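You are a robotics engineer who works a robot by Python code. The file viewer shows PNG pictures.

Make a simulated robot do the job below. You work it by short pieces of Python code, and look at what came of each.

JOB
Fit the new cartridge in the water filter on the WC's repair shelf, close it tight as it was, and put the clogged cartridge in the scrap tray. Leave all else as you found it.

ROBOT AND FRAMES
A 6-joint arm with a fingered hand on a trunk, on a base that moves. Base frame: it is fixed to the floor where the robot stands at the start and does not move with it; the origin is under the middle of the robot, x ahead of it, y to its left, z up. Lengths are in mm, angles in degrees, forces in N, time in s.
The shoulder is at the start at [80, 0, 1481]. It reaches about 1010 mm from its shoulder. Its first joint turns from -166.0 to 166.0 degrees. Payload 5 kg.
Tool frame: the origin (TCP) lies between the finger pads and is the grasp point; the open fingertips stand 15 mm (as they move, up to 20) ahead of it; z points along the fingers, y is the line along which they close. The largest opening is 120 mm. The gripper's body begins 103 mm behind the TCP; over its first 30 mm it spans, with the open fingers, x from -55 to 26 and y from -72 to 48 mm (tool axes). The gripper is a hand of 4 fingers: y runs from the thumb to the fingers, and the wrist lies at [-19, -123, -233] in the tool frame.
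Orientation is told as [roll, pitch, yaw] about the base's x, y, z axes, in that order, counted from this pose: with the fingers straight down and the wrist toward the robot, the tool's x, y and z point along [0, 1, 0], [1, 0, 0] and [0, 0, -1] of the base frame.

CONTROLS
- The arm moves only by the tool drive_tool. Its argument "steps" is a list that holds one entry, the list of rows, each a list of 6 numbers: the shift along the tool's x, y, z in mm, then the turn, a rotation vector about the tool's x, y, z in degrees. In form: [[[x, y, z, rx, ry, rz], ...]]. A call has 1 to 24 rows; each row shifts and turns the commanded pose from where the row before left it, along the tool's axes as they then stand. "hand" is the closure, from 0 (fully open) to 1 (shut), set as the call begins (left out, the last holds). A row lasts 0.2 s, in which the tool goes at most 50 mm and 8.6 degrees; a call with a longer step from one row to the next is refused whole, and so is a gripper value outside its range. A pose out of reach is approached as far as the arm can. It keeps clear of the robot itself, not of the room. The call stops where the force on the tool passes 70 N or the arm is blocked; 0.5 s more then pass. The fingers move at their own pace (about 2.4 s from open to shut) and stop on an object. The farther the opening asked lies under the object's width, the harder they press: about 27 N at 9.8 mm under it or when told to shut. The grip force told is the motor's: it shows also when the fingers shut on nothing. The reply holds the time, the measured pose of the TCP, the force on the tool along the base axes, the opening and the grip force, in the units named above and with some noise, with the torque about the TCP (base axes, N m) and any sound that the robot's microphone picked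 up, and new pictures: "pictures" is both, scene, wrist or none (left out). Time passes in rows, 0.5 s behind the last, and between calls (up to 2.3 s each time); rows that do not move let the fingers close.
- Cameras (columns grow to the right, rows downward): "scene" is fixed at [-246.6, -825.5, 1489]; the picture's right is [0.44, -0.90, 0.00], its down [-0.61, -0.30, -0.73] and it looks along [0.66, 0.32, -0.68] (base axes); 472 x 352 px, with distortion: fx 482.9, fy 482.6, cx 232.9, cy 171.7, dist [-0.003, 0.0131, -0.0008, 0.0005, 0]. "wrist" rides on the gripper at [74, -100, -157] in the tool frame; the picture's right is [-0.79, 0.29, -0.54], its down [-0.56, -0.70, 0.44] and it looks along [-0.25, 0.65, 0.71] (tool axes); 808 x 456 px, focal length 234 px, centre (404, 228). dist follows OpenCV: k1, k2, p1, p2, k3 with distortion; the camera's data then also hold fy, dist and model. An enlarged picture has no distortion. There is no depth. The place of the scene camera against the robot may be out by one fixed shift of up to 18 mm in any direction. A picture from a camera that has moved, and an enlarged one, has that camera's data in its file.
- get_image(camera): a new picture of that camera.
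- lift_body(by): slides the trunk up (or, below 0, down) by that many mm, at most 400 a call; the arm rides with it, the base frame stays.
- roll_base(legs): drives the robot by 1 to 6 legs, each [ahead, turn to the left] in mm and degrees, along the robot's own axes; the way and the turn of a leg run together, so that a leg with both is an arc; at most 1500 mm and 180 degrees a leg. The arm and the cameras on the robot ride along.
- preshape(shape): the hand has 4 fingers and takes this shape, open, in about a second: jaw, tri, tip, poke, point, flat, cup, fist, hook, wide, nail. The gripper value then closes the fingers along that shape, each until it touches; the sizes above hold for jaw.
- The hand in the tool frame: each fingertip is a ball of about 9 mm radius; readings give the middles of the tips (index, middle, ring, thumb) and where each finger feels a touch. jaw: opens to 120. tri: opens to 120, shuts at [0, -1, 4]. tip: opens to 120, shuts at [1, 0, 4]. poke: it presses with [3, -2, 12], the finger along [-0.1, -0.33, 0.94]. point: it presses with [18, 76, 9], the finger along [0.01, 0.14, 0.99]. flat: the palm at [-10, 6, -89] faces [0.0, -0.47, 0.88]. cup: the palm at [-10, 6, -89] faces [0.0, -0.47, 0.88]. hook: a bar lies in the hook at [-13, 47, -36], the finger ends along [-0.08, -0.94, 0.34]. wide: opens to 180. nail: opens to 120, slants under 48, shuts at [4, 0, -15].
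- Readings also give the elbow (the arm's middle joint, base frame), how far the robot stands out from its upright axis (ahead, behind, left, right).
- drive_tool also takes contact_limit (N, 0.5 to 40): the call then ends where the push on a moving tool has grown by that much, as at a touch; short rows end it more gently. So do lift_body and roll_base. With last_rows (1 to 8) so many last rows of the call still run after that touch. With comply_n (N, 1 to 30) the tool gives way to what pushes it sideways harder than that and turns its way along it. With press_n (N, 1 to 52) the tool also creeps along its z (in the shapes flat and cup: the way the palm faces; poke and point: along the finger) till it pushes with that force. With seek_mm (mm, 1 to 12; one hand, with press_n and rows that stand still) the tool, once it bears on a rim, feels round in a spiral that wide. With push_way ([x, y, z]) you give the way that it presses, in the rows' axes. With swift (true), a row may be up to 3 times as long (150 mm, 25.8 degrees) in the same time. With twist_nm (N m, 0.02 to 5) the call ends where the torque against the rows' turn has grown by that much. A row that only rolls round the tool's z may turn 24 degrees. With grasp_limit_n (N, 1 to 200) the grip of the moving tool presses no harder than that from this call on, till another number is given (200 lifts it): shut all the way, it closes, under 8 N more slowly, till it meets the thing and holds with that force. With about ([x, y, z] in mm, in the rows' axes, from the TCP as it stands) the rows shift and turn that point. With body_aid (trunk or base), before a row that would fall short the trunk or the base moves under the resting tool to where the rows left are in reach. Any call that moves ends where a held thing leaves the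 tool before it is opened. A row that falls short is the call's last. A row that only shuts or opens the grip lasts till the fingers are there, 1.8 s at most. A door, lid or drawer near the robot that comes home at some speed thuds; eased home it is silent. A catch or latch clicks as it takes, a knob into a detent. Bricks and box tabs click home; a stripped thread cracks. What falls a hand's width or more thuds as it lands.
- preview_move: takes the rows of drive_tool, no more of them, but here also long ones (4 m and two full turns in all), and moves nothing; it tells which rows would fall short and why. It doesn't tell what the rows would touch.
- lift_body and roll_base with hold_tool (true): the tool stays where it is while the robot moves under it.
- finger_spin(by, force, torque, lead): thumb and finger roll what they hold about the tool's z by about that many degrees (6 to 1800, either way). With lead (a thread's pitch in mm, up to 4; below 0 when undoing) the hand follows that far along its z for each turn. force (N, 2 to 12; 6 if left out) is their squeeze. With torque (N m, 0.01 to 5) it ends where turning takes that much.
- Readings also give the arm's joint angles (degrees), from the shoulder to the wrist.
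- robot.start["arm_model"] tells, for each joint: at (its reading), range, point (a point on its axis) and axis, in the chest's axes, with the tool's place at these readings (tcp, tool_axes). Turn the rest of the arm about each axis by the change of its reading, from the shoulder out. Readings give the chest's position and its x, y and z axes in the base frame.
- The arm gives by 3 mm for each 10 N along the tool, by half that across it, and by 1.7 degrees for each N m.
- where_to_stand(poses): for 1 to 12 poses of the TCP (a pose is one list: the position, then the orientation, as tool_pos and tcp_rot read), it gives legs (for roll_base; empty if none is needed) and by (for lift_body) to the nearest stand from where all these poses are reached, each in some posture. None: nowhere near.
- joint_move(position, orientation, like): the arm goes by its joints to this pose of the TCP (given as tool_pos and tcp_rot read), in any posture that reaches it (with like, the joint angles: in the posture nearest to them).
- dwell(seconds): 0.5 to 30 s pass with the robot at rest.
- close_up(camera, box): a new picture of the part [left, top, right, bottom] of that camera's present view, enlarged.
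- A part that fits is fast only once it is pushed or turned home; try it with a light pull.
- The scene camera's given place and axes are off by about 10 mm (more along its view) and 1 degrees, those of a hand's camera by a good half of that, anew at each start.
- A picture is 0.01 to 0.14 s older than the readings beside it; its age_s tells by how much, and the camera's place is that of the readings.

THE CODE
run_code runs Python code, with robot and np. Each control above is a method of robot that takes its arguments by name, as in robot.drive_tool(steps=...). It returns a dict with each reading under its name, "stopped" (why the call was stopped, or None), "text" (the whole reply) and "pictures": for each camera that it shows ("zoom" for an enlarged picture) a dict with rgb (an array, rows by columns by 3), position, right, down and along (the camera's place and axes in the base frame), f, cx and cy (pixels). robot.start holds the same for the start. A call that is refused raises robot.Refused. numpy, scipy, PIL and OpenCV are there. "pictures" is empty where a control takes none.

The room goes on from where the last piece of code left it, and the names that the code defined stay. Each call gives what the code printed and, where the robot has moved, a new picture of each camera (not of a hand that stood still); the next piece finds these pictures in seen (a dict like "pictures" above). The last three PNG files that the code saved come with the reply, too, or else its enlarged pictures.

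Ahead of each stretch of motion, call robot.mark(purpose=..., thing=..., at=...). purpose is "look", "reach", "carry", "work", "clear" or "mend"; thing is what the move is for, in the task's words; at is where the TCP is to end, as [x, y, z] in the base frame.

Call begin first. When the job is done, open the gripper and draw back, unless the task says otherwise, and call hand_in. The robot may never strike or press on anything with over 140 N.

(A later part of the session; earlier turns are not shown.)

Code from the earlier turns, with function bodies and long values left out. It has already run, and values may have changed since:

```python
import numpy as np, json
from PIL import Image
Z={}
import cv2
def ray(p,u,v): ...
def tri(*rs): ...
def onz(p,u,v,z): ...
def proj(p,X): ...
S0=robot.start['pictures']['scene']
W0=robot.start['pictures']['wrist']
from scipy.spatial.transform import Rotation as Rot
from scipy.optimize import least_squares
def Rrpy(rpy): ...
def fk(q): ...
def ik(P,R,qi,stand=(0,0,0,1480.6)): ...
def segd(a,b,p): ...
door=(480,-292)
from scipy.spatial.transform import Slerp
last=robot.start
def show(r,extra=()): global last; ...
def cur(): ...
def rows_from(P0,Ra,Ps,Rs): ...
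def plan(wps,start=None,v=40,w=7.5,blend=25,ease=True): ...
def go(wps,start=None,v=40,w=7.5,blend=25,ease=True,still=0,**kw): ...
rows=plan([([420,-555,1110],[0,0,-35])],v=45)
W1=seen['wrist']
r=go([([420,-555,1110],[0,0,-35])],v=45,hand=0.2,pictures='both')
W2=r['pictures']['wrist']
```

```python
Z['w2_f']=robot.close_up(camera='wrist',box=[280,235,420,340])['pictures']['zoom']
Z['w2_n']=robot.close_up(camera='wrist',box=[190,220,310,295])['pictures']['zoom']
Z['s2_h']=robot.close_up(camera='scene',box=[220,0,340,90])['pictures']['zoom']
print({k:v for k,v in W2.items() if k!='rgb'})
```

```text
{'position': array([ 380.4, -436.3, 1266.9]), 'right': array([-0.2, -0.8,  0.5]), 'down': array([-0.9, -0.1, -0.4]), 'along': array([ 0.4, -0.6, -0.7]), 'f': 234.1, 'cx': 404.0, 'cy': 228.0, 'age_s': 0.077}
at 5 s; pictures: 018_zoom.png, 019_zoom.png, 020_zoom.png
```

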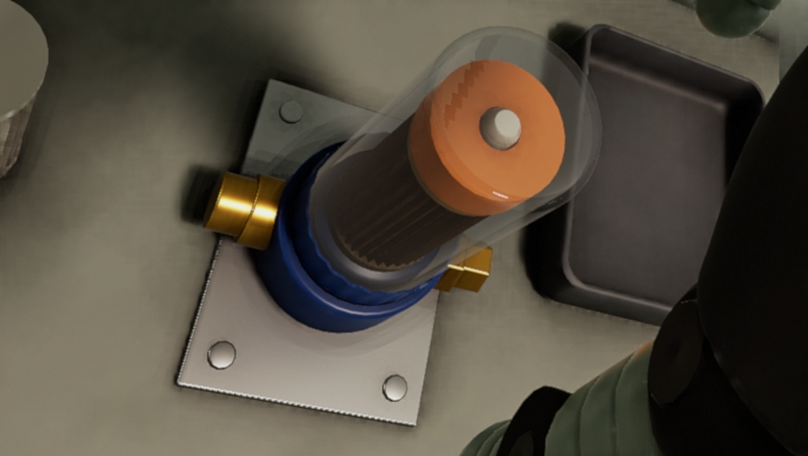

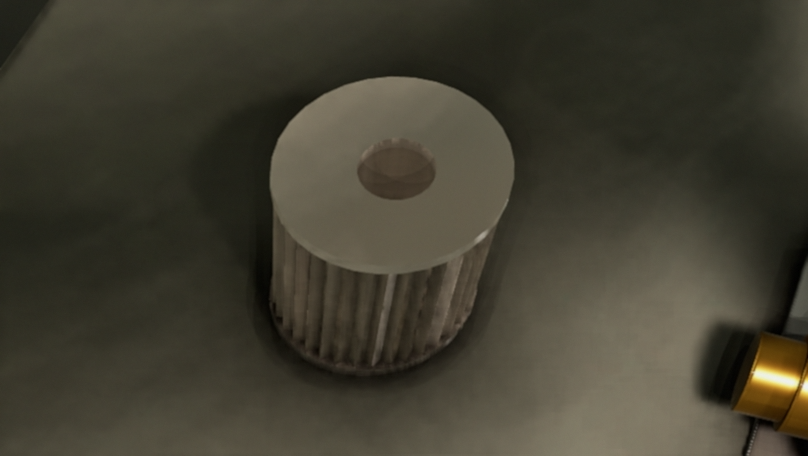

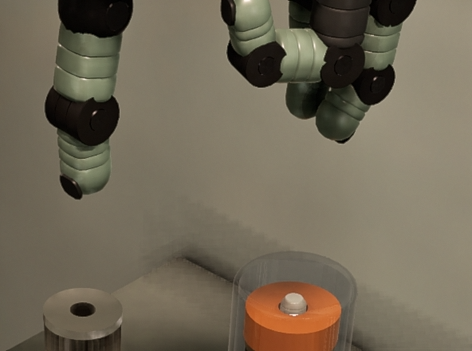

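```python
obs={
'rod':[('s',Z['s_top'],234,128),('w',Z['w_f'],513,87),('w',Z['w2_f'],507,124)],
'pL':[('s',Z['s_bot'],23,216),('w',Z['w_f'],170,293),('w',Z['w2_f'],178,382)],
'pN':[('s',Z['s_bot'],213,335),('w',Z['w_f'],288,431),('w',Z['w2_f'],416,423)],
'sL':[('s',Z['s_bot'],69,210),('w',Z['w_f'],198,302),('w',Z['w2_f'],222,354)],
'sN':[('s',Z['s_bot'],208,298),('w',Z['w_f'],284,406),('w',Z['w2_f'],396,387)],
'new':[('s',Z['s_new'],224.5,84),('w',Z['w_new'],453,144),('w',Z['w2_n'],396.5,168.5)],
}
for k,o in obs.items():
    rs=[ray(p,u,v) for _,p,u,v in o]
    a,e=tri(*rs);b,e2=tri(*rs[1:]);c,e3=tri(rs[0],rs[2])
    print(k,a,np.array(e),'| ww',b,np.array(e2),'| sw',c,np.array(e3))
print('shelf L',tri(ray(W0,350,69),ray(W2,27,455),ray(W1,337,96)))
print('shelf near',tri(ray(S0,315,267),ray(W2,439,439)))
print('shelf farL',tri(ray(S0,268,66),ray(W2,232,165)))
print('knob2',tri(ray(S0,187,32),ray(W2,25,155)))
```

```text
rod [ 475.1 -584.4 1011.6] [12.3  7.5  8.4] | ww [ 466.5 -578.6 1010.7] [3. 3.] | sw [ 471.6 -587.6 1016.7] [9.5 9.5]
pL [ 433.  -522.7  862.3] [11.8  6.5  7.1] | ww [ 426.5 -519.   860.6] [1.6 1.6] | sw [ 430.  -525.5  871.5] [8.4 8.4]
pN [ 404.1 -607.8  862.4] [11.6  6.2  7.4] | ww [ 397.4 -603.1  861.7] [1.8 1.8] | sw [ 401.9 -609.7  869.4] [8.7 8.7]
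sL [ 440.1 -537.3  865. ] [12.1  6.5  7.4] | ww [ 433.2 -533.2  863.6] [1.7 1.7] | sw [ 437.  -540.   873.9] [8.8 8.8]
sN [ 418.1 -600.5  864.6] [11.7  6.3  7.3] | ww [ 411.5 -596.3  863.3] [1.7 1.7] | sw [ 415.7 -602.2  872.3] [8.6 8.6]
new [ 524.3 -452.6  941.1] [12.7  6.   8.2] | ww [ 516.2 -448.6  940. ] [1.2 1.2] | sw [ 518.  -457.1  950.9] [9.5 9.5]
shelf L (array([ 354.2, -296.3,  857.8]), [0.664647476731159, 3.986805307617882, 4.055770038755083])
shelf near (array([ 210. , -737.5,  863.6]), [6.084360808622276, 6.084360808622155])
shelf farL (array([ 712.9, -433.7,  867.7]), [15.288277524619422, 15.288277524619536])
knob2 (array([ 569.5, -305.8, 1002. ]), [7.699057915492846, 7.699057915493016])
at 5 s; pictures: none, as the robot has not moved
```

```python
r=show(robot.roll_base(legs=[[0,-85],[235,0]],hold_tool=True),('robot x, y, heading','joint angles','elbow','chest position','stands out'))
```

```text
{'clock': 22.1, 'stopped': None, 'tool_pos': [418.0, -553.9, 1110.6], 'tcp_rot': [-0.2, -0.1, -35.5], 'force': [0.3, -0.6, -0.1], 'wrist_torque': [0.01, 0.0, -0.01], 'finger_gap': 94.7, 'gripper_force': 0.1, 'robot x, y, heading': [23.7, -231.6, -84.1], 'joint angles': [-49.5, 2.7, 0.0, 130.8, -0.7, -96.4, 0.6], 'elbow': [82.8, -342.9, 1137.5], 'chest position': [25.0, -231.6, 1542.6], 'stands out': [438.0, 296.0, 425.0, 338.0]}
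at 22 s; pictures: scene, wrist
```

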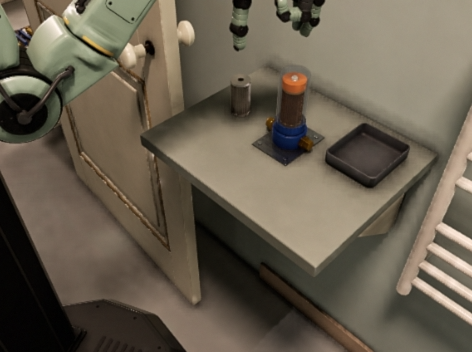

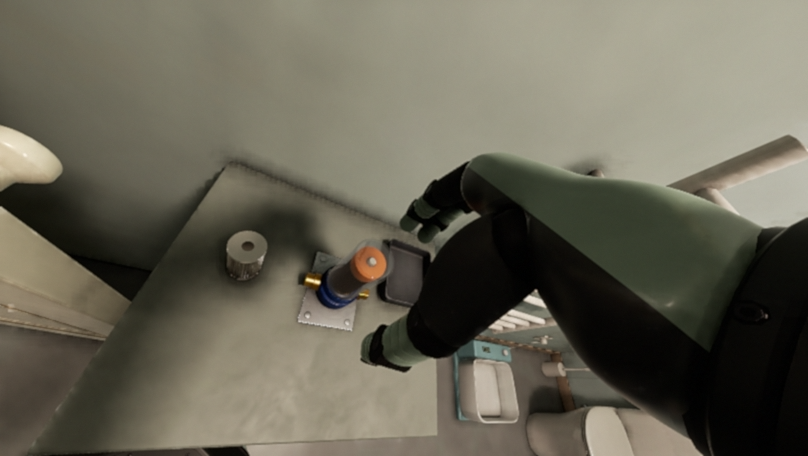

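```python
W3=seen['wrist']
Z['w3_f']=robot.close_up(camera='wrist',box=[280,235,420,340])['pictures']['zoom']
robot.mark(purpose='reach',thing='filter bowl',at=[467,-579,995])
rows=plan([([467,-579,1055],[0,0,-110])],v=40)
print(len(rows),robot.preview_move(steps=[rows])['text'])
r=go([([467,-579,1055],[0,0,-110])],pictures='both')
print(r['joint angles'],r['elbow'],r['fingertips'])
W4=r['pictures']['wrist'];S4=r['pictures']['scene']
```

```text
12 every row is in reach
fingertips at the last pose, as now bent (base frame): [[458.0, -635.0, 1050.0], [437.0, -628.0, 1050.0], [439.0, -560.0, 1121.0], [487.0, -524.0, 1052.0]]
{'clock': 25.0, 'stopped': None, 'tool_pos': [468.0, -579.7, 1056.5], 'tcp_rot': [0.1, 0.0, -110.1], 'force': [-0.1, 0.3, -0.2], 'wrist_torque': [-0.02, 0.04, 0.02], 'finger_gap': 94.7, 'gripper_force': 0.1}
    {"joints allow a turn about the tool's z of": [0.0, -160.0]}
[-66.2, 17.7, 0.0, 99.7, -40.6, -112.8, 74.5] [191.0, -359.0, 1164.8] [[11.3, 55.8, 4.4], [-11.4, 56.9, 5.0], [-32.8, -7.6, -65.5], [-0.2, -58.4, 3.8]]
at 25 s; pictures: scene, wrist, 023_zoom.png
```

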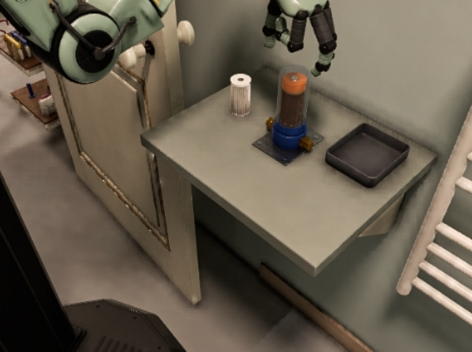

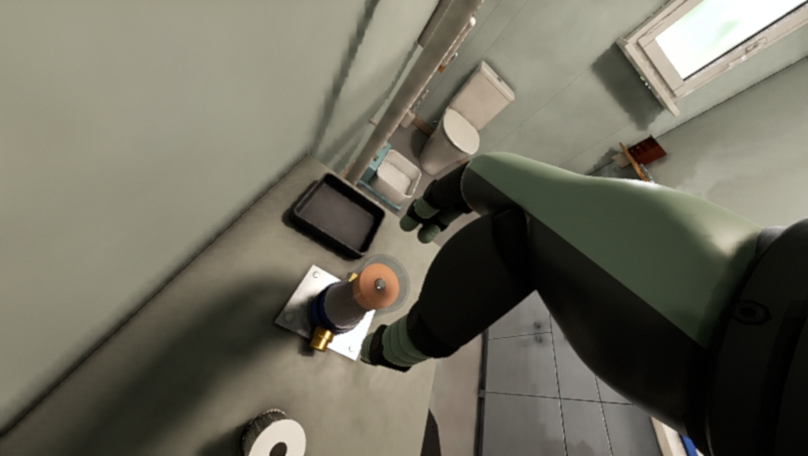

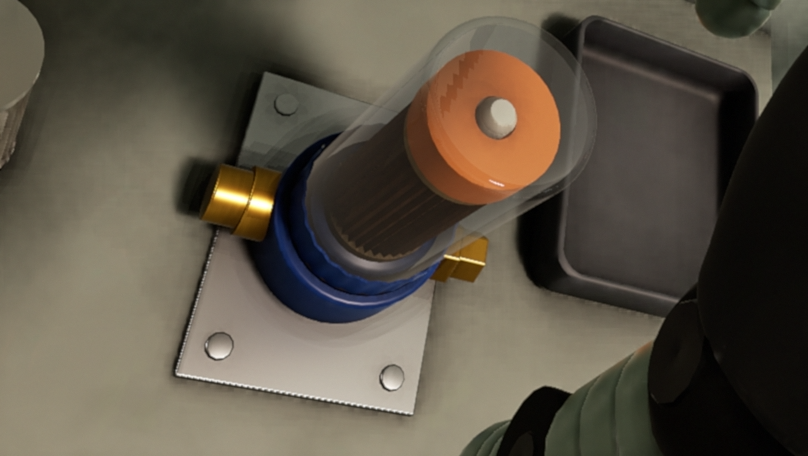

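```python
Z['w4_f']=robot.close_up(camera='wrist',box=[265,245,425,370])['pictures']['zoom']
Z['w4_n']=robot.close_up(camera='wrist',box=[215,385,340,455])['pictures']['zoom']
Z['w4_t']=robot.close_up(camera='wrist',box=[270,145,450,270])['pictures']['zoom']
```

```text
at 25 s; pictures: 027_zoom.png, 028_zoom.png, 029_zoom.png
```

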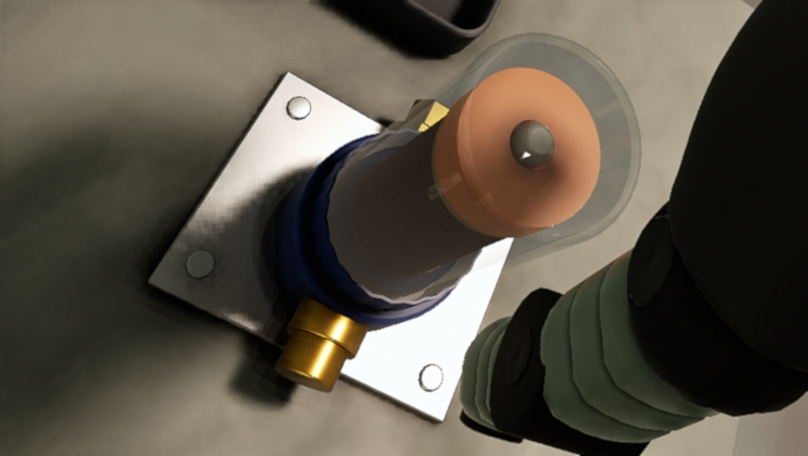

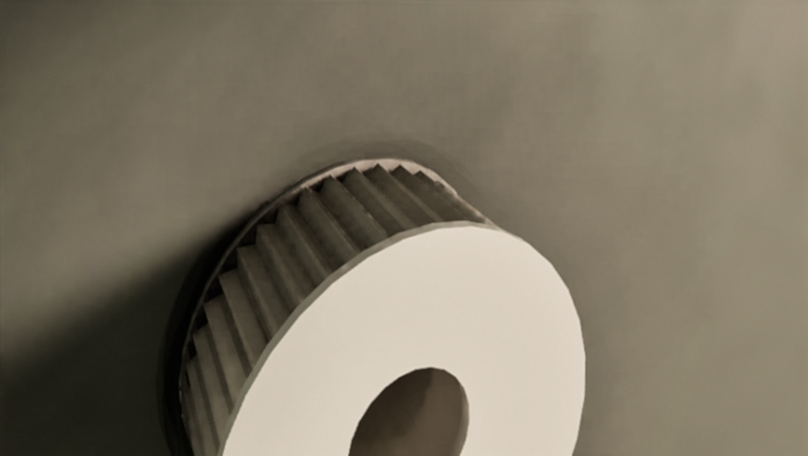

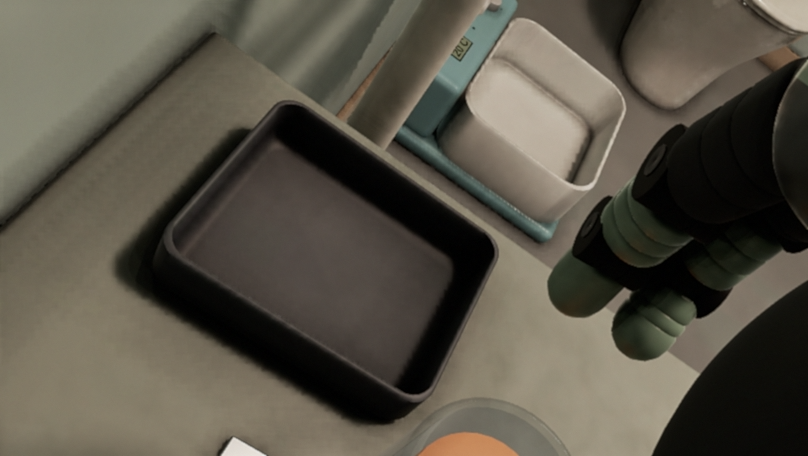

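```python
obs['rod']+=[('w',Z['w3_f'],503,114),('w',Z['w4_f'],535,139)]
obs['pL']+=[('w',Z['w3_f'],175,374),('w',Z['w4_f'],441,421)]
obs['pN']+=[('w',Z['w3_f'],413,413)]
obs['sL']+=[('w',Z['w3_f'],219,345),('w',Z['w4_f'],431,377)]
obs['sN']+=[('w',Z['w3_f'],392,377)]
obs['pFL']=[('w',Z['w2_f'],269,79),('w',Z['w3_f'],265,71),('w',Z['w4_f'],149,283)]
obs['sFL']=[('w',Z['w2_f'],291,111),('w',Z['w3_f'],286,104),('w',Z['w4_f'],200,264)]
obs['pR']=[('s',Z['s_bot'],428,178),('w',Z['w4_f'],288,71)]
obs['sR']=[('s',Z['s_bot'],384,174),('w',Z['w4_f'],298,107)]
obs['new']+=[('w',Z['w4_n'],412,428)]
obs['farR']=[('s',S0,438,155),('w',Z['w4_t'],214,34)]
def toolpt(P,rpy,t): return np.array(P)+Rrpy(rpy)@np.array(t)
P4=([468.0,-579.7,1056.5],[0.1,0,-110.1])
known=[('w',Z['w4_t'],582,283,toolpt(*P4,[11.3,55.8,4.4]),1.0),('w',Z['w4_t'],643,330,toolpt(*P4,[-11.4,56.9,5.0]),1.0),
       ('s',Z['s2_h'],88,175,toolpt([421.7,-555,1109.9],[0,.1,-34.8],[-0.2,-58.4,3.8]),2.0)]
CAL={'w':np.zeros(6),'s':np.zeros(6)}
def corr(p,c,cal=None):
    e=(cal or CAL)[c];A=np.stack([p['right'],p['down'],p['along']],1)
    A2=A@Rot.from_rotvec(np.radians(e[3:])).as_matrix()
    q=dict(p);q['position']=np.array(p['position'])+A@e[:3];q['right'],q['down'],q['along']=A2.T
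    return q
def ba():
    names=list(obs)
    x0=np.r_[np.zeros(12),np.concatenate([tri(*[ray(p,u,v) for _,p,u,v in obs[k]])[0] for k in names])]
    def f(x,pr=False):
        cal={'w':x[:6],'s':x[6:12]};res=[x[:3]/4,x[3:6]/.5,x[6:9]/15,x[9:12]/1.]
        for i,k in enumerate(names):
            X=x[12+3*i:15+3*i];es=[]
            for c,p,u,v in obs[k]:
                q=corr(p,c,cal);d=np.linalg.norm(X-q['position'])
                e=(proj(q,X)[0]-[u,v])/q['f']*d
                sig=np.hypot(.4,d*(.0015 if c=='w' else .0005))+d*1.0/q['f'];res.append(e/sig);es.append(np.linalg.norm(e))
            if pr: print(k,X,np.array(es))
        for c,p,u,v,X,sg in known:
            q=corr(p,c,cal);d=np.linalg.norm(X-q['position']);e=(proj(q,X)[0]-[u,v])/q['f']*d;res.append(e/sg)
            if pr: print('known',e)
        return np.concatenate(res)
    s=least_squares(f,x0,loss='soft_l1');f(s.x,True)
    CAL['w']=s.x[:6];CAL['s']=s.x[6:12];print(np.round(s.x[:12],2).tolist())
    return {k:s.x[12+3*i:15+3*i] for i,k in enumerate(names)}
PT=ba()
print('plate centre',(PT['pL']+PT['pR']+PT['pN']+PT['pFL'])/4,(PT['sL']+PT['sR']+PT['sN']+PT['sFL'])/4)
```

```text
rod [ 464.9 -585.5 1011.2] [0.5 3.9 0.5 0.9 0.6]
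pL [ 423.8 -523.6  861.6] [0.2 0.7 0.2 0.1 0.3]
pN [ 394.  -608.1  862.5] [0.2 0.5 0.1 0.1]
sL [ 430.6 -538.2  864.5] [0.1 0.3 0.1 0.1 0.2]
sN [ 408.2 -600.8  864.7] [0.3 0.5 0.3 0.1]
new [ 515.3 -454.7  939.6] [0.1 0.9 1.7 0.4]
pFL [ 536.1 -563.   864.6] [0.4 0.5 0.1]
sFL [ 521.6 -570.5  864.8] [0.3 0.3 0. ]
pR [ 505.6 -647.9  863.3] [0.1 0.1]
sR [ 499.1 -633.2  864.7] [0.1 0.1]
farR [ 555.7 -863.   857.6] [0.6 0.2]
known [-0.6  0.4]
known [ 0.1 -0.5]
known [-1.  -1.9]
[3.35, -0.48, -0.07, -0.42, 0.16, 0.19, -12.52, 3.58, 0.18, -0.55, -0.03, 0.19]
plate centre [ 464.9 -585.7  863. ] [ 464.9 -585.7  864.7]
at 25 s; pictures: none, as the robot has not moved
```

```python
C=np.array([464.9,-585.6])
def circ(c,r,z,n=90):
    t=np.linspace(0,2*np.pi,n);return np.stack([c[0]+r*np.cos(t),c[1]+r*np.sin(t),np.full(n,z)],1)
def over(p,c,circles,sc=2):
    q=corr(p,c);im=cv2.resize(np.ascontiguousarray(p['rgb']),None,fx=sc,fy=sc,interpolation=cv2.INTER_CUBIC)
    for cc,r,z in circles:
        uv=(proj(q,circ(cc,r,z))+.5)*sc-.5
        for u,v in uv: cv2.circle(im,(int(round(u)),int(round(v))),1,(0,255,0),-1)
    return im
def fitc(items,x0,fixc=None):
    def f(x):
        c=x[:2] if fixc is None else fixc;res=[]
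        for cam,p,pts in items:
            q=corr(p,cam)
            for u,v in pts: res.append(np.linalg.norm(onz(q,u,v,x[3])[:2]-c)-x[2])
        return np.array(res)
    s=least_squares(f,np.array(x0,float));return s.x,np.abs(s.fun).max()
print('ring top',fitc([('s',Z['s_top'],[(137,143),(329,150),(232,96),(232,199)]),('w',Z['w4_f'],[(600,158),(456,140),(520,68),(535,229)]),('w',Z['w2_f'],[(565,135),(430,125),(492,60),(503,202)])],[465,-585,22,1004]))
print('ring low',fitc([('s',Z['s_top'],[(135,205),(225,254),(290,243),(165,238)])],[465,-585,22,985],C))
print('new top',fitc([('s',Z['s_new'],[(160,84),(289,85),(225,49),(224,120)]),('w',Z['w2_n'],[(271,175),(515,170),(395,76),(392,273)]),('w',Z['w4_n'],[(585,365),(460,225),(300,315),(225,450),(545,260)])],[515,-454,22,940]))
print('new hole',fitc([('s',Z['s_new'],[(204,84),(245,84),(224,72.5),(224,95.5)]),('w',Z['w2_n'],[(357,170),(436,170),(397,137),(396,199)]),('w',Z['w4_n'],[(468,410),(430,368),(350,450),(380,395)])],[515,-454,7,940]))
cs=[(C,29,1020),(C,29,905),(C,22,1003),(C,22,985),(C,35,893)]
Image.fromarray(over(Z['s_top'],'s',cs)).save('a.png')
Image.fromarray(over(Z['w4_f'],'w',cs)).save('b.png')
Image.fromarray(over(Z['s_bot'],'s',cs)).save('c.png')
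```

```text
ring top (array([ 464.5, -585.5,   22.2, 1007. ]), np.float64(0.7031384052865093))
ring low (array([  465. , -9241.1,    21.5,   991.6]), np.float64(0.0330477345461091))
new top (array([ 515.3, -454. ,   21.2,  939.2]), np.float64(1.3253275002263898))
new hole (array([ 515.6, -454. ,    6.8,  939.2]), np.float64(0.6747935293257843))
at 25 s; pictures: a.png, b.png, c.png
```

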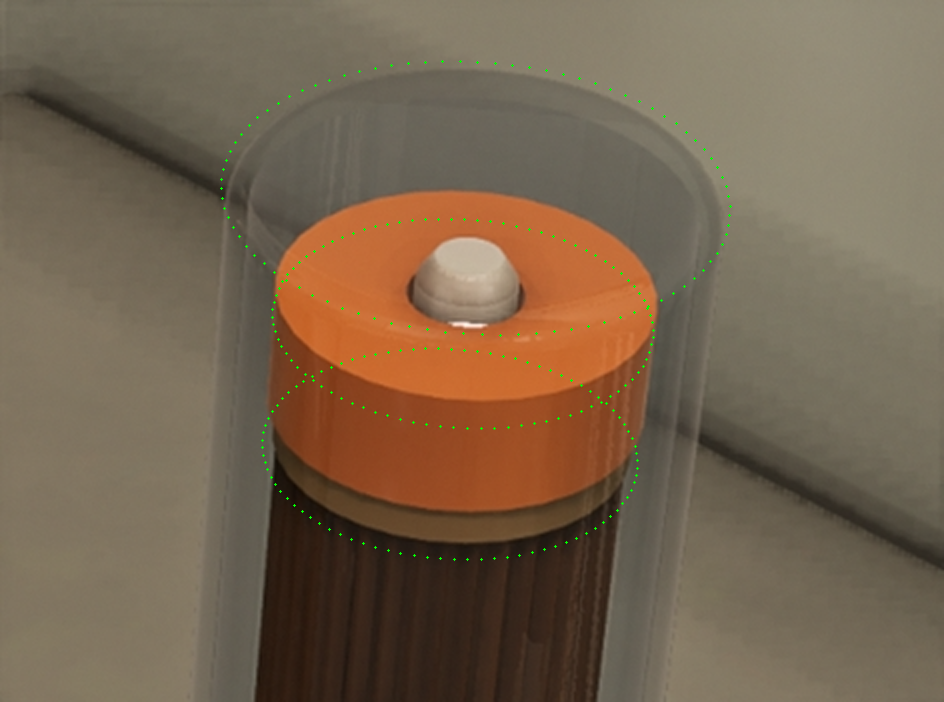

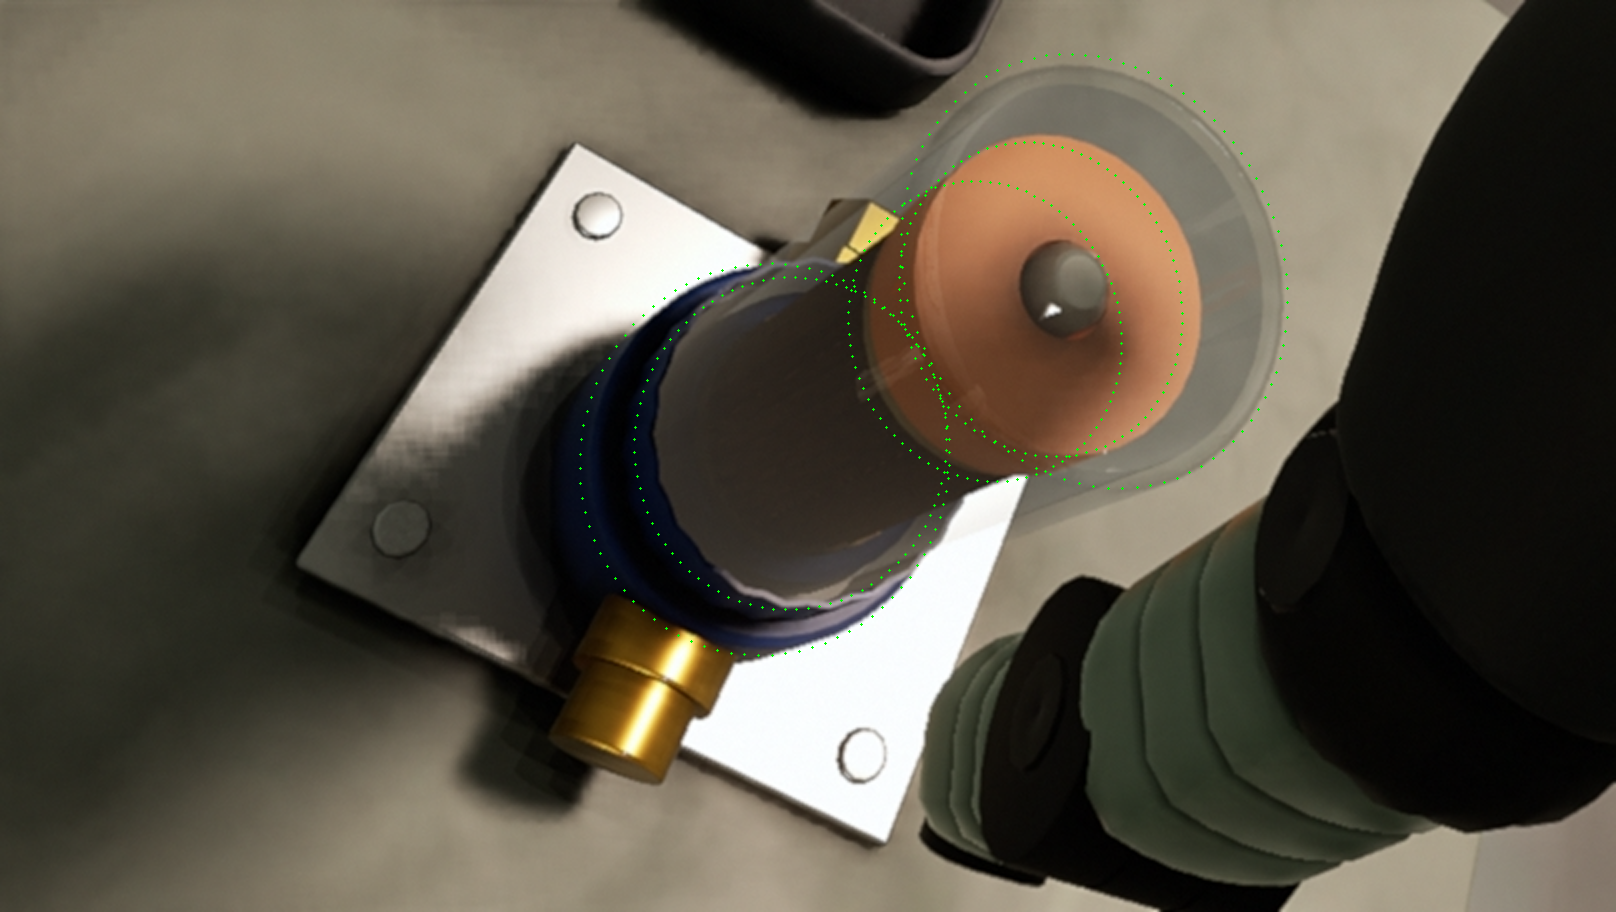

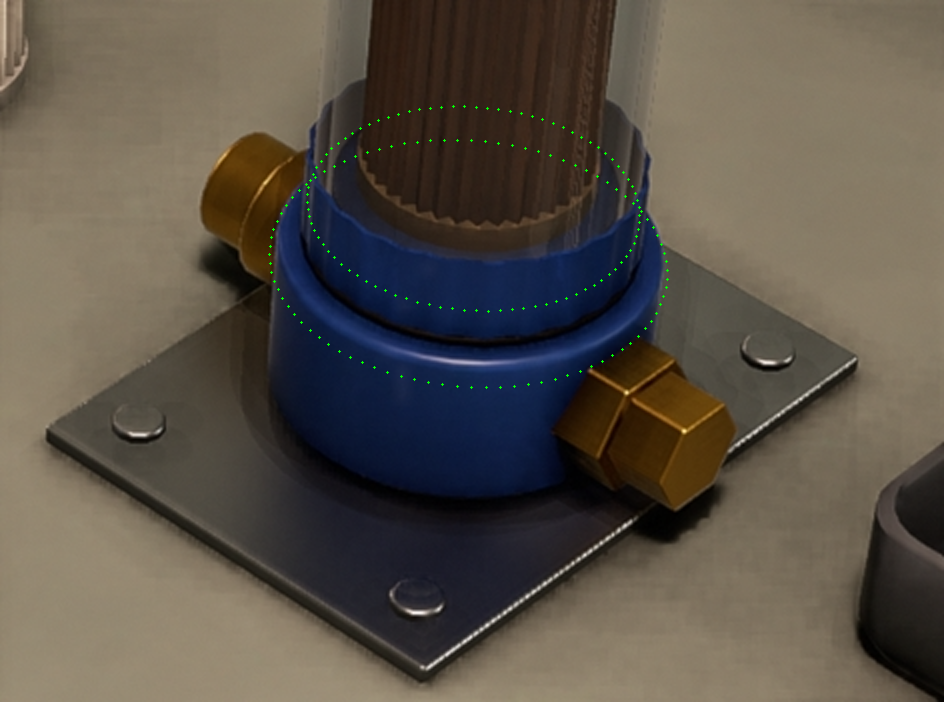

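```python
Z['ref_collar']=robot.close_up(camera='scene',box=[250,108,329,167])['pictures']['zoom']
Z['ref_top']=robot.close_up(camera='scene',box=[255,55,334,114])['pictures']['zoom']
r=go([([C[0],C[1],1035],[0,0,-110]),([C[0],C[1],1000],[0,0,-110])],v=18,blend=10,hand=0.3)
r=show(robot.drive_tool(steps=[[[0]*6]*5],hand=0.66),('fingertips',))
print(r['text'])
```

```text
{'clock': 26.2, 'stopped': None, 'tool_pos': [463.3, -583.9, 997.8], 'tcp_rot': [0.0, 0.0, -110.0], 'force': [-0.3, -0.6, 0.5], 'wrist_torque': [0.01, 0.02, 0.0], 'finger_gap': 83.9, 'gripper_force': 0.0}
    {"joints allow a turn about the tool's z of": [20.0, -180.0]}
{'clock': 28.3, 'stopped': None, 'tool_pos': [463.0, -584.3, 997.9], 'tcp_rot': [0.1, 0.0, -110.0], 'force': [-0.5, -2.0, -0.7], 'wrist_torque': [0.0, -0.01, -0.04], 'finger_gap': 46.5, 'gripper_force': 16.9, 'fingertips': [[11.5, 32.2, 5.0], [-11.2, 32.2, 3.3], [-33.2, -7.1, -74.8], [0.1, -36.9, 4.4]]}
    {'mean force': [-0.13, -0.38, 0.12], 'touch': [[10.0, 25.6, 5.5], [-10.8, 26.7, 3.6], None, [0.1, -30.0, 4.2]], "joints allow a turn about the tool's z of": [20.0, -180.0]}
clock: 28.3
tool_pos: [463.0, -584.3, 997.9]
tcp_rot: [0.1, 0.0, -110.0]
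force: [-0.5, -2.0, -0.7]
mean force: [-0.13, -0.38, 0.12]
wrist_torque: [0.0, -0.01, -0.04]
finger_gap: 46.5
gripper_force: 16.9
shape: tri
fingertips: [[11.5, 32.2, 5.0], [-11.2, 32.2, 3.3], [-33.2, -7.1, -74.8], [0.1, -36.9, 4.4]]
touch: [[10.0, 25.6, 5.5], [-10.8, 26.7, 3.6], -, [0.1, -30.0, 4.2]]
joint angles: [-65.4, 15.2, 0.0, 93.4, -38.6, -105.5, 79.7]
elbow: [167.4, -356.2, 1158.7]
joints allow a turn about the tool's z of: [20.0, -180.0]
trunk travel left (down, up): [-822.0, 18.0]
robot x, y, heading: [23.7, -231.5, -84.1]
stands out: [467.0, 296.0, 536.0, 338.0]
chest position: [25.0, -232.1, 1542.6]
chest axes: [[0.1052, -0.9945, -0.0002], [0.9945, 0.1052, 0.0], [0.0, -0.0002, 1.0]]
at 28 s; pictures: scene, wrist, 030_zoom.png, 031_zoom.png
```

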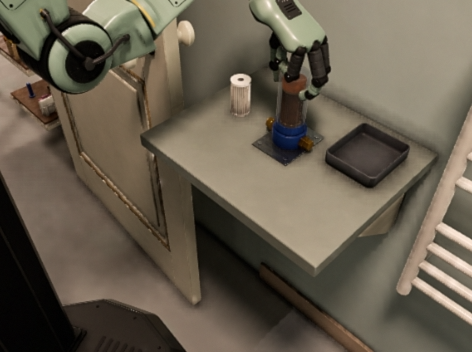

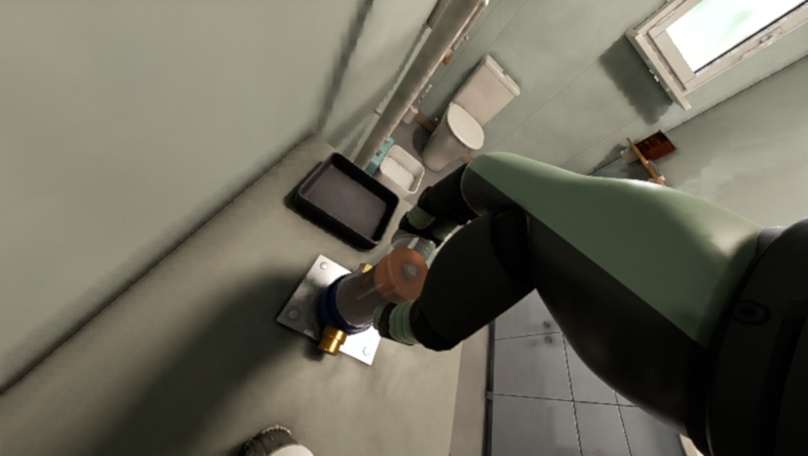

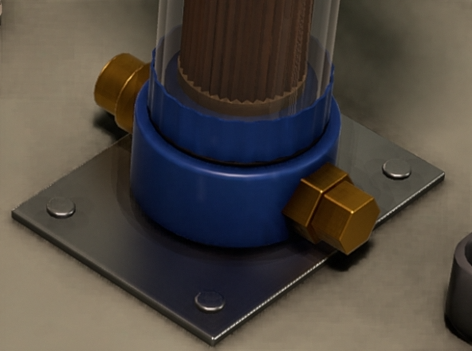

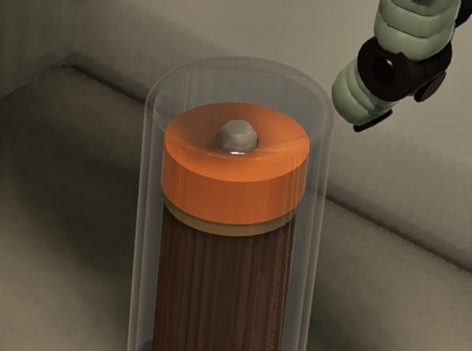

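```python
Z['w5_f']=robot.close_up(camera='wrist',box=[300,225,460,350])['pictures']['zoom']
P5=cur()
robot.mark(purpose='work',thing='filter bowl',at=[463.5,-583.5,998])
AB=[0.1,-1.4,0]
r=show(robot.drive_tool(steps=[[[0]*6]*2+[[0,0,0,0,0,-1.5]]*2],hand=0.85,about=AB),('fingertips',))
for i in range(3):
    r=show(robot.drive_tool(steps=[[[0,0,0,0,0,-2]]*2],about=AB),('fingertips',))
```

```text
{'clock': 29.6, 'stopped': None, 'tool_pos': [462.3, -585.3, 998.8], 'tcp_rot': [-0.2, 0.2, -107.4], 'force': [-3.0, -1.8, -0.4], 'wrist_torque': [0.0, 0.04, -0.17], 'finger_gap': 45.3, 'gripper_force': 26.5, 'fingertips': [[11.5, 32.2, 5.0], [-12.1, 31.0, 5.5], [-33.2, -4.9, -77.7], [1.5, -36.7, 4.0]]}
    {'touch': [[11.1, 26.0, 4.7], [-9.8, 24.9, 4.8], None, [1.4, -30.1, 4.2]], "joints allow a turn about the tool's z of": [20.0, -180.0]}
{'clock': 30.5, 'stopped': None, 'tool_pos': [463.5, -584.5, 998.8], 'tcp_rot': [-0.3, 0.2, -103.6], 'force': [-3.2, -0.5, 0.5], 'wrist_torque': [-0.03, 0.02, -0.36], 'finger_gap': 44.7, 'gripper_force': 27.0, 'fingertips': [[10.8, 32.8, 5.2], [-12.1, 31.0, 5.5], [-33.2, -4.9, -77.7], [2.4, -36.1, 4.3]]}
    {'touch': [[9.9, 26.1, 4.7], [-10.1, 25.5, 4.6], None, [3.7, -30.2, 4.4]], "joints allow a turn about the tool's z of": [20.0, -170.0]}
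{'clock': 31.5, 'stopped': None, 'tool_pos': [462.7, -585.1, 997.8], 'tcp_rot': [-0.3, 0.0, -99.8], 'force': [-2.2, -1.8, 0.1], 'wrist_torque': [-0.06, 0.03, -0.39], 'finger_gap': 44.6, 'gripper_force': 26.3, 'fingertips': [[10.8, 32.8, 5.2], [-12.1, 31.0, 5.5], [-33.2, -4.9, -77.7], [1.1, -35.9, 4.4]]}
    {'touch': [[10.5, 26.4, 5.4], [-11.2, 25.0, 5.5], None, [2.4, -29.9, 4.1]], "joints allow a turn about the tool's z of": [30.0, -170.0]}
{'clock': 32.2, 'stopped': None, 'tool_pos': [465.0, -585.1, 997.5], 'tcp_rot': [-0.2, 0.0, -95.4], 'force': [0.8, -0.8, 0.5], 'wrist_torque': [-0.06, 0.0, -0.28], 'finger_gap': 44.9, 'gripper_force': 26.6, 'fingertips': [[10.8, 32.8, 5.2], [-12.1, 31.0, 5.5], [-33.2, -4.9, -77.7], [-1.2, -36.2, 3.5]]}
    {'touch': [[9.6, 25.8, 5.0], [-11.6, 26.1, 5.0], None, [1.9, -30.7, 2.6]], "joints allow a turn about the tool's z of": [30.0, -170.0]}
at 32 s; pictures: scene, wrist, 035_zoom.png
```

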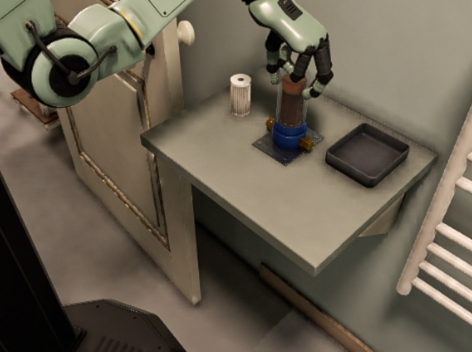

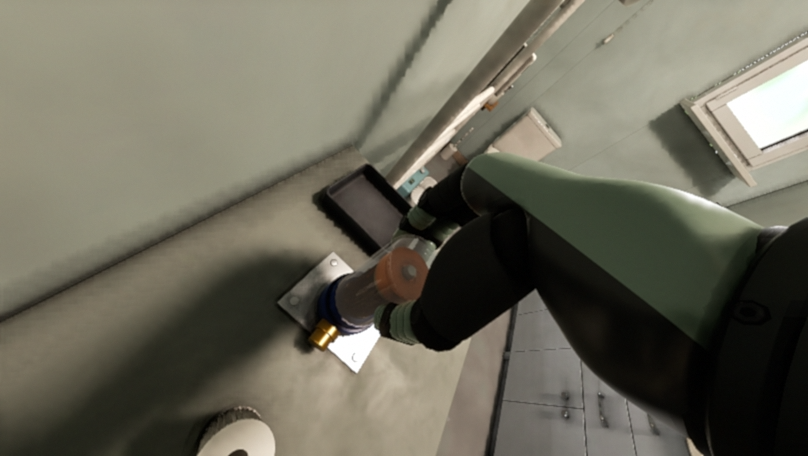

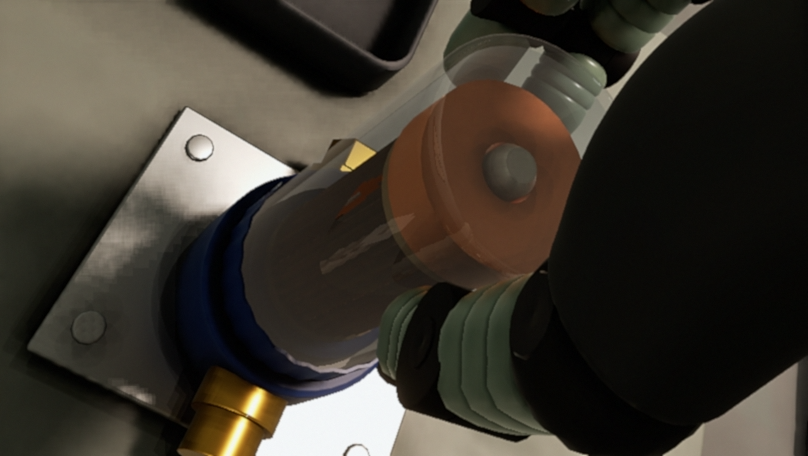

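```python
def collar(): return robot.close_up(camera='scene',box=[250,108,329,167])['pictures']['zoom']
def unwrap(p,z0=893,z1=922,r=30,a0=120,a1=280,c=None,cam='s'):
    c=C if c is None else c
    q=corr(p,cam);A=np.radians(np.arange(a0,a1,.2));zz=np.arange(z1,z0,-.12)
    X=np.stack([np.tile(c[0]+r*np.cos(A),len(zz)),np.tile(c[1]+r*np.sin(A),len(zz)),np.repeat(zz,len(A))],1)
    uv=proj(q,X).astype(np.float32).reshape(len(zz),len(A),2)
    return np.clip(cv2.remap(np.ascontiguousarray(p['rgb']),uv[...,0],uv[...,1],cv2.INTER_CUBIC).astype(float)*2.2,0,255).astype(np.uint8)
c1=collar()
Image.fromarray(np.vstack([unwrap(Z['ref_collar']),unwrap(c1)])).save('a.png')
```

```text
at 32 s; pictures: a.png
```

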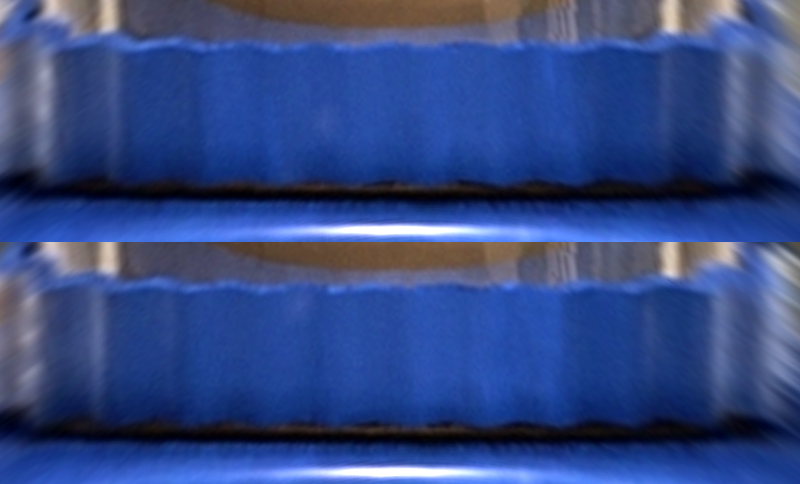

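```python
def turn_rows(deg,pitch=3.0,w=8.4):
    n=int(np.ceil(abs(deg)/w+1));wt=np.ones(n);wt[0]=wt[-1]=.5;st=wt/wt.sum()*deg
    return [[0,0,float(-s/360*pitch),0,0,float(-s)] for s in st]   # deg>0: anticlockwise from above
print(robot.preview_move(steps=[turn_rows(160)])['text'])
r=show(robot.drive_tool(steps=[turn_rows(160)],about=AB,twist_nm=0.6),('fingertips','joint angles'))
c2=collar()
Image.fromarray(np.vstack([unwrap(Z['ref_collar']),unwrap(c2)])).save('a.png')
```

```text
every row is in reach
fingertips at the last pose, as now bent (base frame): [[468.0, -551.0, 996.0], [488.0, -561.0, 996.0], [492.0, -603.0, 1078.0], [450.0, -617.0, 997.0]]
{'clock': 36.7, 'stopped': None, 'tool_pos': [465.1, -582.4, 1000.3], 'tcp_rot': [0.0, -0.2, 65.5], 'force': [0.2, -4.7, -0.6], 'wrist_torque': [-0.18, 0.04, -0.04], 'finger_gap': 44.0, 'gripper_force': 27.1, 'fingertips': [[11.1, 31.3, 5.3], [-11.0, 30.0, 4.7], [-33.2, -4.9, -77.7], [1.6, -37.5, 4.7]], 'joint angles': [-39.4, 26.9, 0.0, 75.7, 37.8, -112.1, -98.5]}
    {'touch': [[9.7, 24.5, 4.7], [-9.6, 24.6, 4.5], None, [2.3, -31.3, 4.5]], "joints allow a turn about the tool's z of": [190.0, 0.0]}
at 37 s; pictures: scene, wrist, a.png
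```

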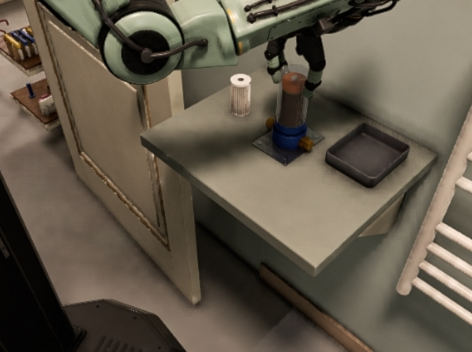

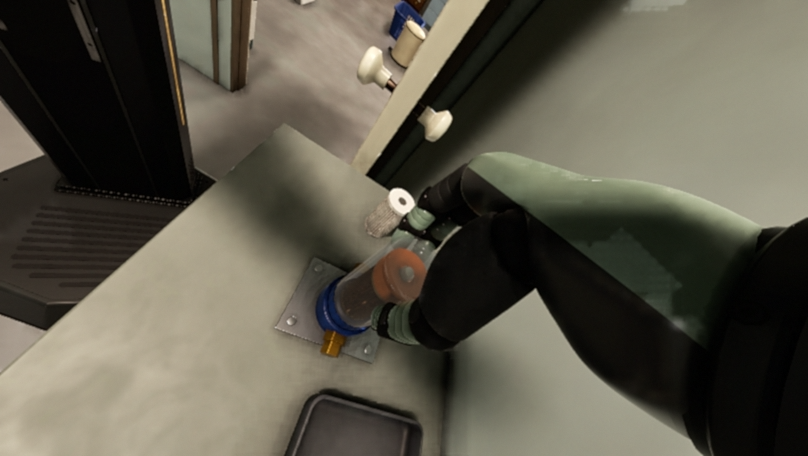

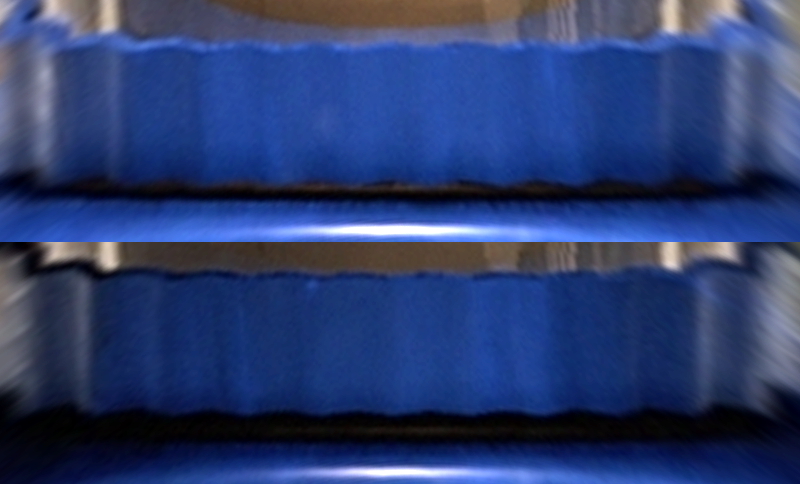

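```python
Z['w6_f']=robot.close_up(camera='wrist',box=[265,245,425,370])['pictures']['zoom']
Z['w6_n']=robot.close_up(camera='wrist',box=[335,175,460,245])['pictures']['zoom']
P6=cur();W6=seen['wrist']
r=show(robot.drive_tool(steps=[[[0,0,-1.5,0,0,0]]*2],contact_limit=6),('fingertips',))
```

```text
{'clock': 37.9, 'stopped': "stopped in row 2: the force on the tool changed by as much as was asked; the commanded pose now lies on the row's line, as far along as the tool got", 'tool_pos': [464.9, -582.4, 1000.3], 'tcp_rot': [0.0, -0.1, 65.6], 'force': [-0.1, -2.2, -1.2], 'wrist_torque': [-0.09, 0.04, -0.01], 'finger_gap': 43.8, 'gripper_force': 27.5, 'fingertips': [[11.3, 31.5, 5.2], [-10.4, 30.7, 5.0], [-33.2, -4.9, -77.7], [-0.4, -37.5, 4.3]]}
    {'touch': [[10.5, 24.9, 5.1], [-10.8, 24.7, 4.2], None, [1.6, -30.1, 3.6]], "joints allow a turn about the tool's z of": [190.0, 0.0], 'stopped in row 2': "the force on the tool changed by as much as was asked; the commanded pose now lies on the row's line, as far along as the tool got"}
at 38 s; pictures: scene, wrist, 046_zoom.png, 047_zoom.png
```

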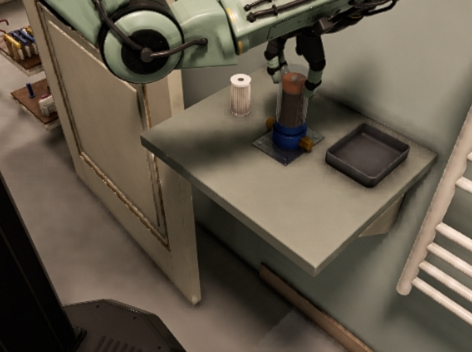

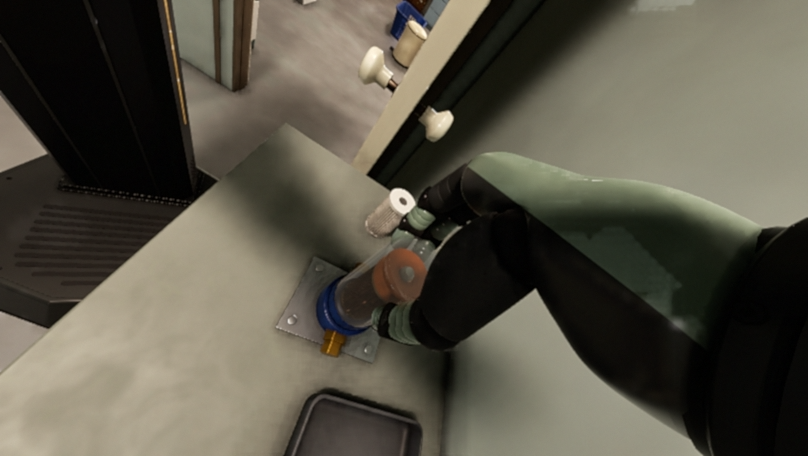

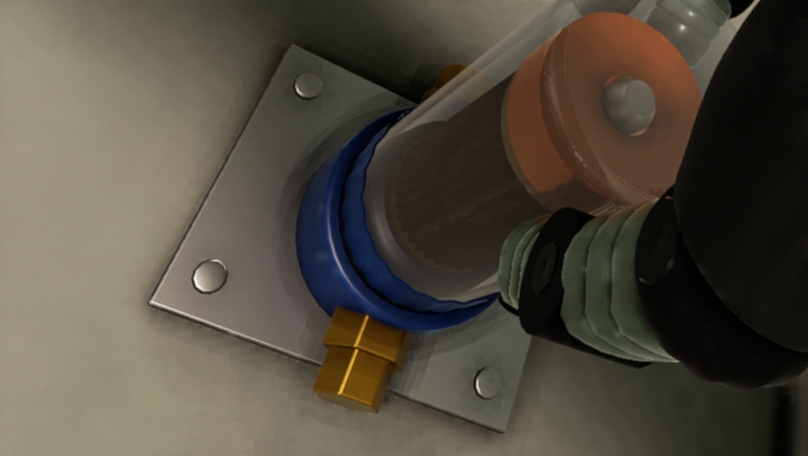

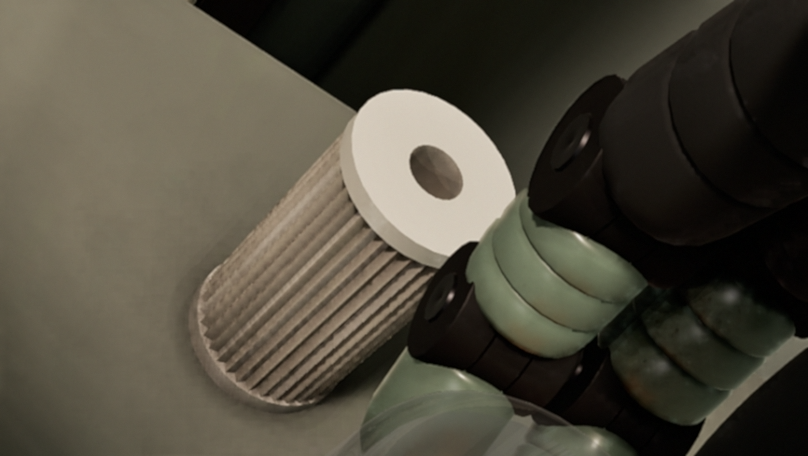

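```python
for k,uv in dict(pL=(293,44),pN=(149,302),pR=(503,431),sL=(308,86),sN=(210,276),sR=(487,382),rod=(635,101)).items(): obs[k].append(('w',Z['w6_f'],*uv))
for k,uv in dict(pR=(186,107),pFL=(27,348),sR=(200,147),sFL=(89,326),rod=(516,170)).items(): obs[k].append(('w',Z['w5_f'],*uv))
obs['new'].append(('w',Z['w6_n'],436.5,172))
PT=ba()
print('plate centre',(PT['pL']+PT['pR']+PT['pN']+PT['pFL'])/4,(PT['sL']+PT['sR']+PT['sN']+PT['sFL'])/4)
def gripc(r):
    t=np.array(r['fingertips'])[[0,1,3]]
    A=2*(t[1:,:2]-t[0,:2]);b=(t[1:,:2]**2).sum(1)-(t[0,:2]**2).sum()
    c=np.linalg.solve(A,b);return c,np.linalg.norm(t[0,:2]-c),toolpt(r['tool_pos'],r['tcp_rot'],[c[0],c[1],4])
print(gripc(last))
```

```text
rod [ 464.4 -584.8 1011.3] [0.5 4.5 0.9 1.3 1.  0.1 0.7]
pL [ 423.2 -522.7  861.5] [0.3 0.7 0.4 0.6 0.6 1. ]
pN [ 392.9 -607.5  862.6] [0.3 1.  0.4 0.3 0.5]
sL [ 430.  -537.4  864. ] [0.2 0.2 0.3 0.3 0.7 0.3]
sN [ 407.5 -600.2  864.5] [0.3 0.6 0.3 0.  0.1]
new [ 515.  -453.3  939.3] [0.1 1.  1.  0.7 1.3]
pFL [ 536.3 -562.4  862.5] [0.2 0.9 0.3 0.1]
sFL [ 521.4 -569.9  863.5] [0.1 0.4 0.5 0.3]
pR [ 505.8 -647.1  862.6] [0.1 0.4 0.1 0.1]
sR [ 499.  -632.4  864.3] [0.2 0.6 0.1 0.4]
farR [ 556.8 -862.8  856.9] [0.2 0.1]
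known [-0.7  0.2]
known [-0.  -0.7]
known [-0.1 -1.9]
[4.02, -0.24, -1.1, -0.43, 0.02, 0.11, -11.17, 4.48, -2.15, -0.52, -0.17, 0.13]
plate centre [ 464.5 -584.9  862.3] [ 464.5 -585.   864.1]
(array([ 1.7, -2.4]), np.float64(35.20037155822772), array([ 462.4, -583.8,  996.3]))
at 38 s; pictures: none, as the robot has not moved
```

```python
C=np.array([464.0,-584.4])
def swing(to_yaw,z,hand=0.36,wmax=19):
    P,R=cur();yaw=last['tcp_rot'][2]
    d=R.T@(np.array([C[0],C[1],z])-P)
    tilt=np.degrees(Rot.from_matrix(R.T@Rrpy([0,0,yaw])).as_rotvec())
    deg=to_yaw-yaw;n=int(np.ceil(abs(deg)/wmax+1.2));wt=np.ones(n);wt[0]=wt[-1]=.4;st=wt/wt.sum()*deg
    rows=[[0.]*6,[0.]*6,[float(x) for x in np.r_[d,tilt]]]+[[0,0,0,0,0,float(-s)] for s in st]
    return show(robot.drive_tool(steps=[rows],hand=hand))
robot.mark(purpose='work',thing='filter bowl',at=[464,-584.4,1001])
r=swing(-113,1000)
r=show(robot.drive_tool(steps=[[[0]*6]*4],hand=0.85),('fingertips',));print(gripc(r))
```

```text
{'clock': 42.6, 'stopped': None, 'tool_pos': [464.4, -584.6, 1000.4], 'tcp_rot': [0.1, -0.2, -113.6], 'force': [0.4, -0.2, -0.3], 'wrist_torque': [0.0, 0.0, 0.02], 'finger_gap': 76.7, 'gripper_force': 0.1}
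    {"joints allow a turn about the tool's z of": [10.0, -180.0]}
{'clock': 44.5, 'stopped': None, 'tool_pos': [464.3, -584.3, 1000.0], 'tcp_rot': [-0.2, -0.1, -113.2], 'force': [-0.6, 0.4, -0.3], 'wrist_torque': [0.05, 0.03, -0.01], 'finger_gap': 46.6, 'gripper_force': 27.1, 'fingertips': [[11.9, 33.3, 4.7], [-10.4, 33.1, 4.5], [-32.6, -6.0, -76.7], [-0.6, -34.9, 2.7]]}
    {'mean force': [-0.28, -0.12, 0.04], 'touch': [[10.3, 26.5, 5.5], [-9.9, 27.0, 5.3], None, [0.8, -29.3, 3.3]], "joints allow a turn about the tool's z of": [10.0, -180.0]}
(array([1., 0.]), np.float64(34.98240096755298), array([ 465.2, -584.8,  996. ]))
at 45 s; pictures: scene, wrist
```

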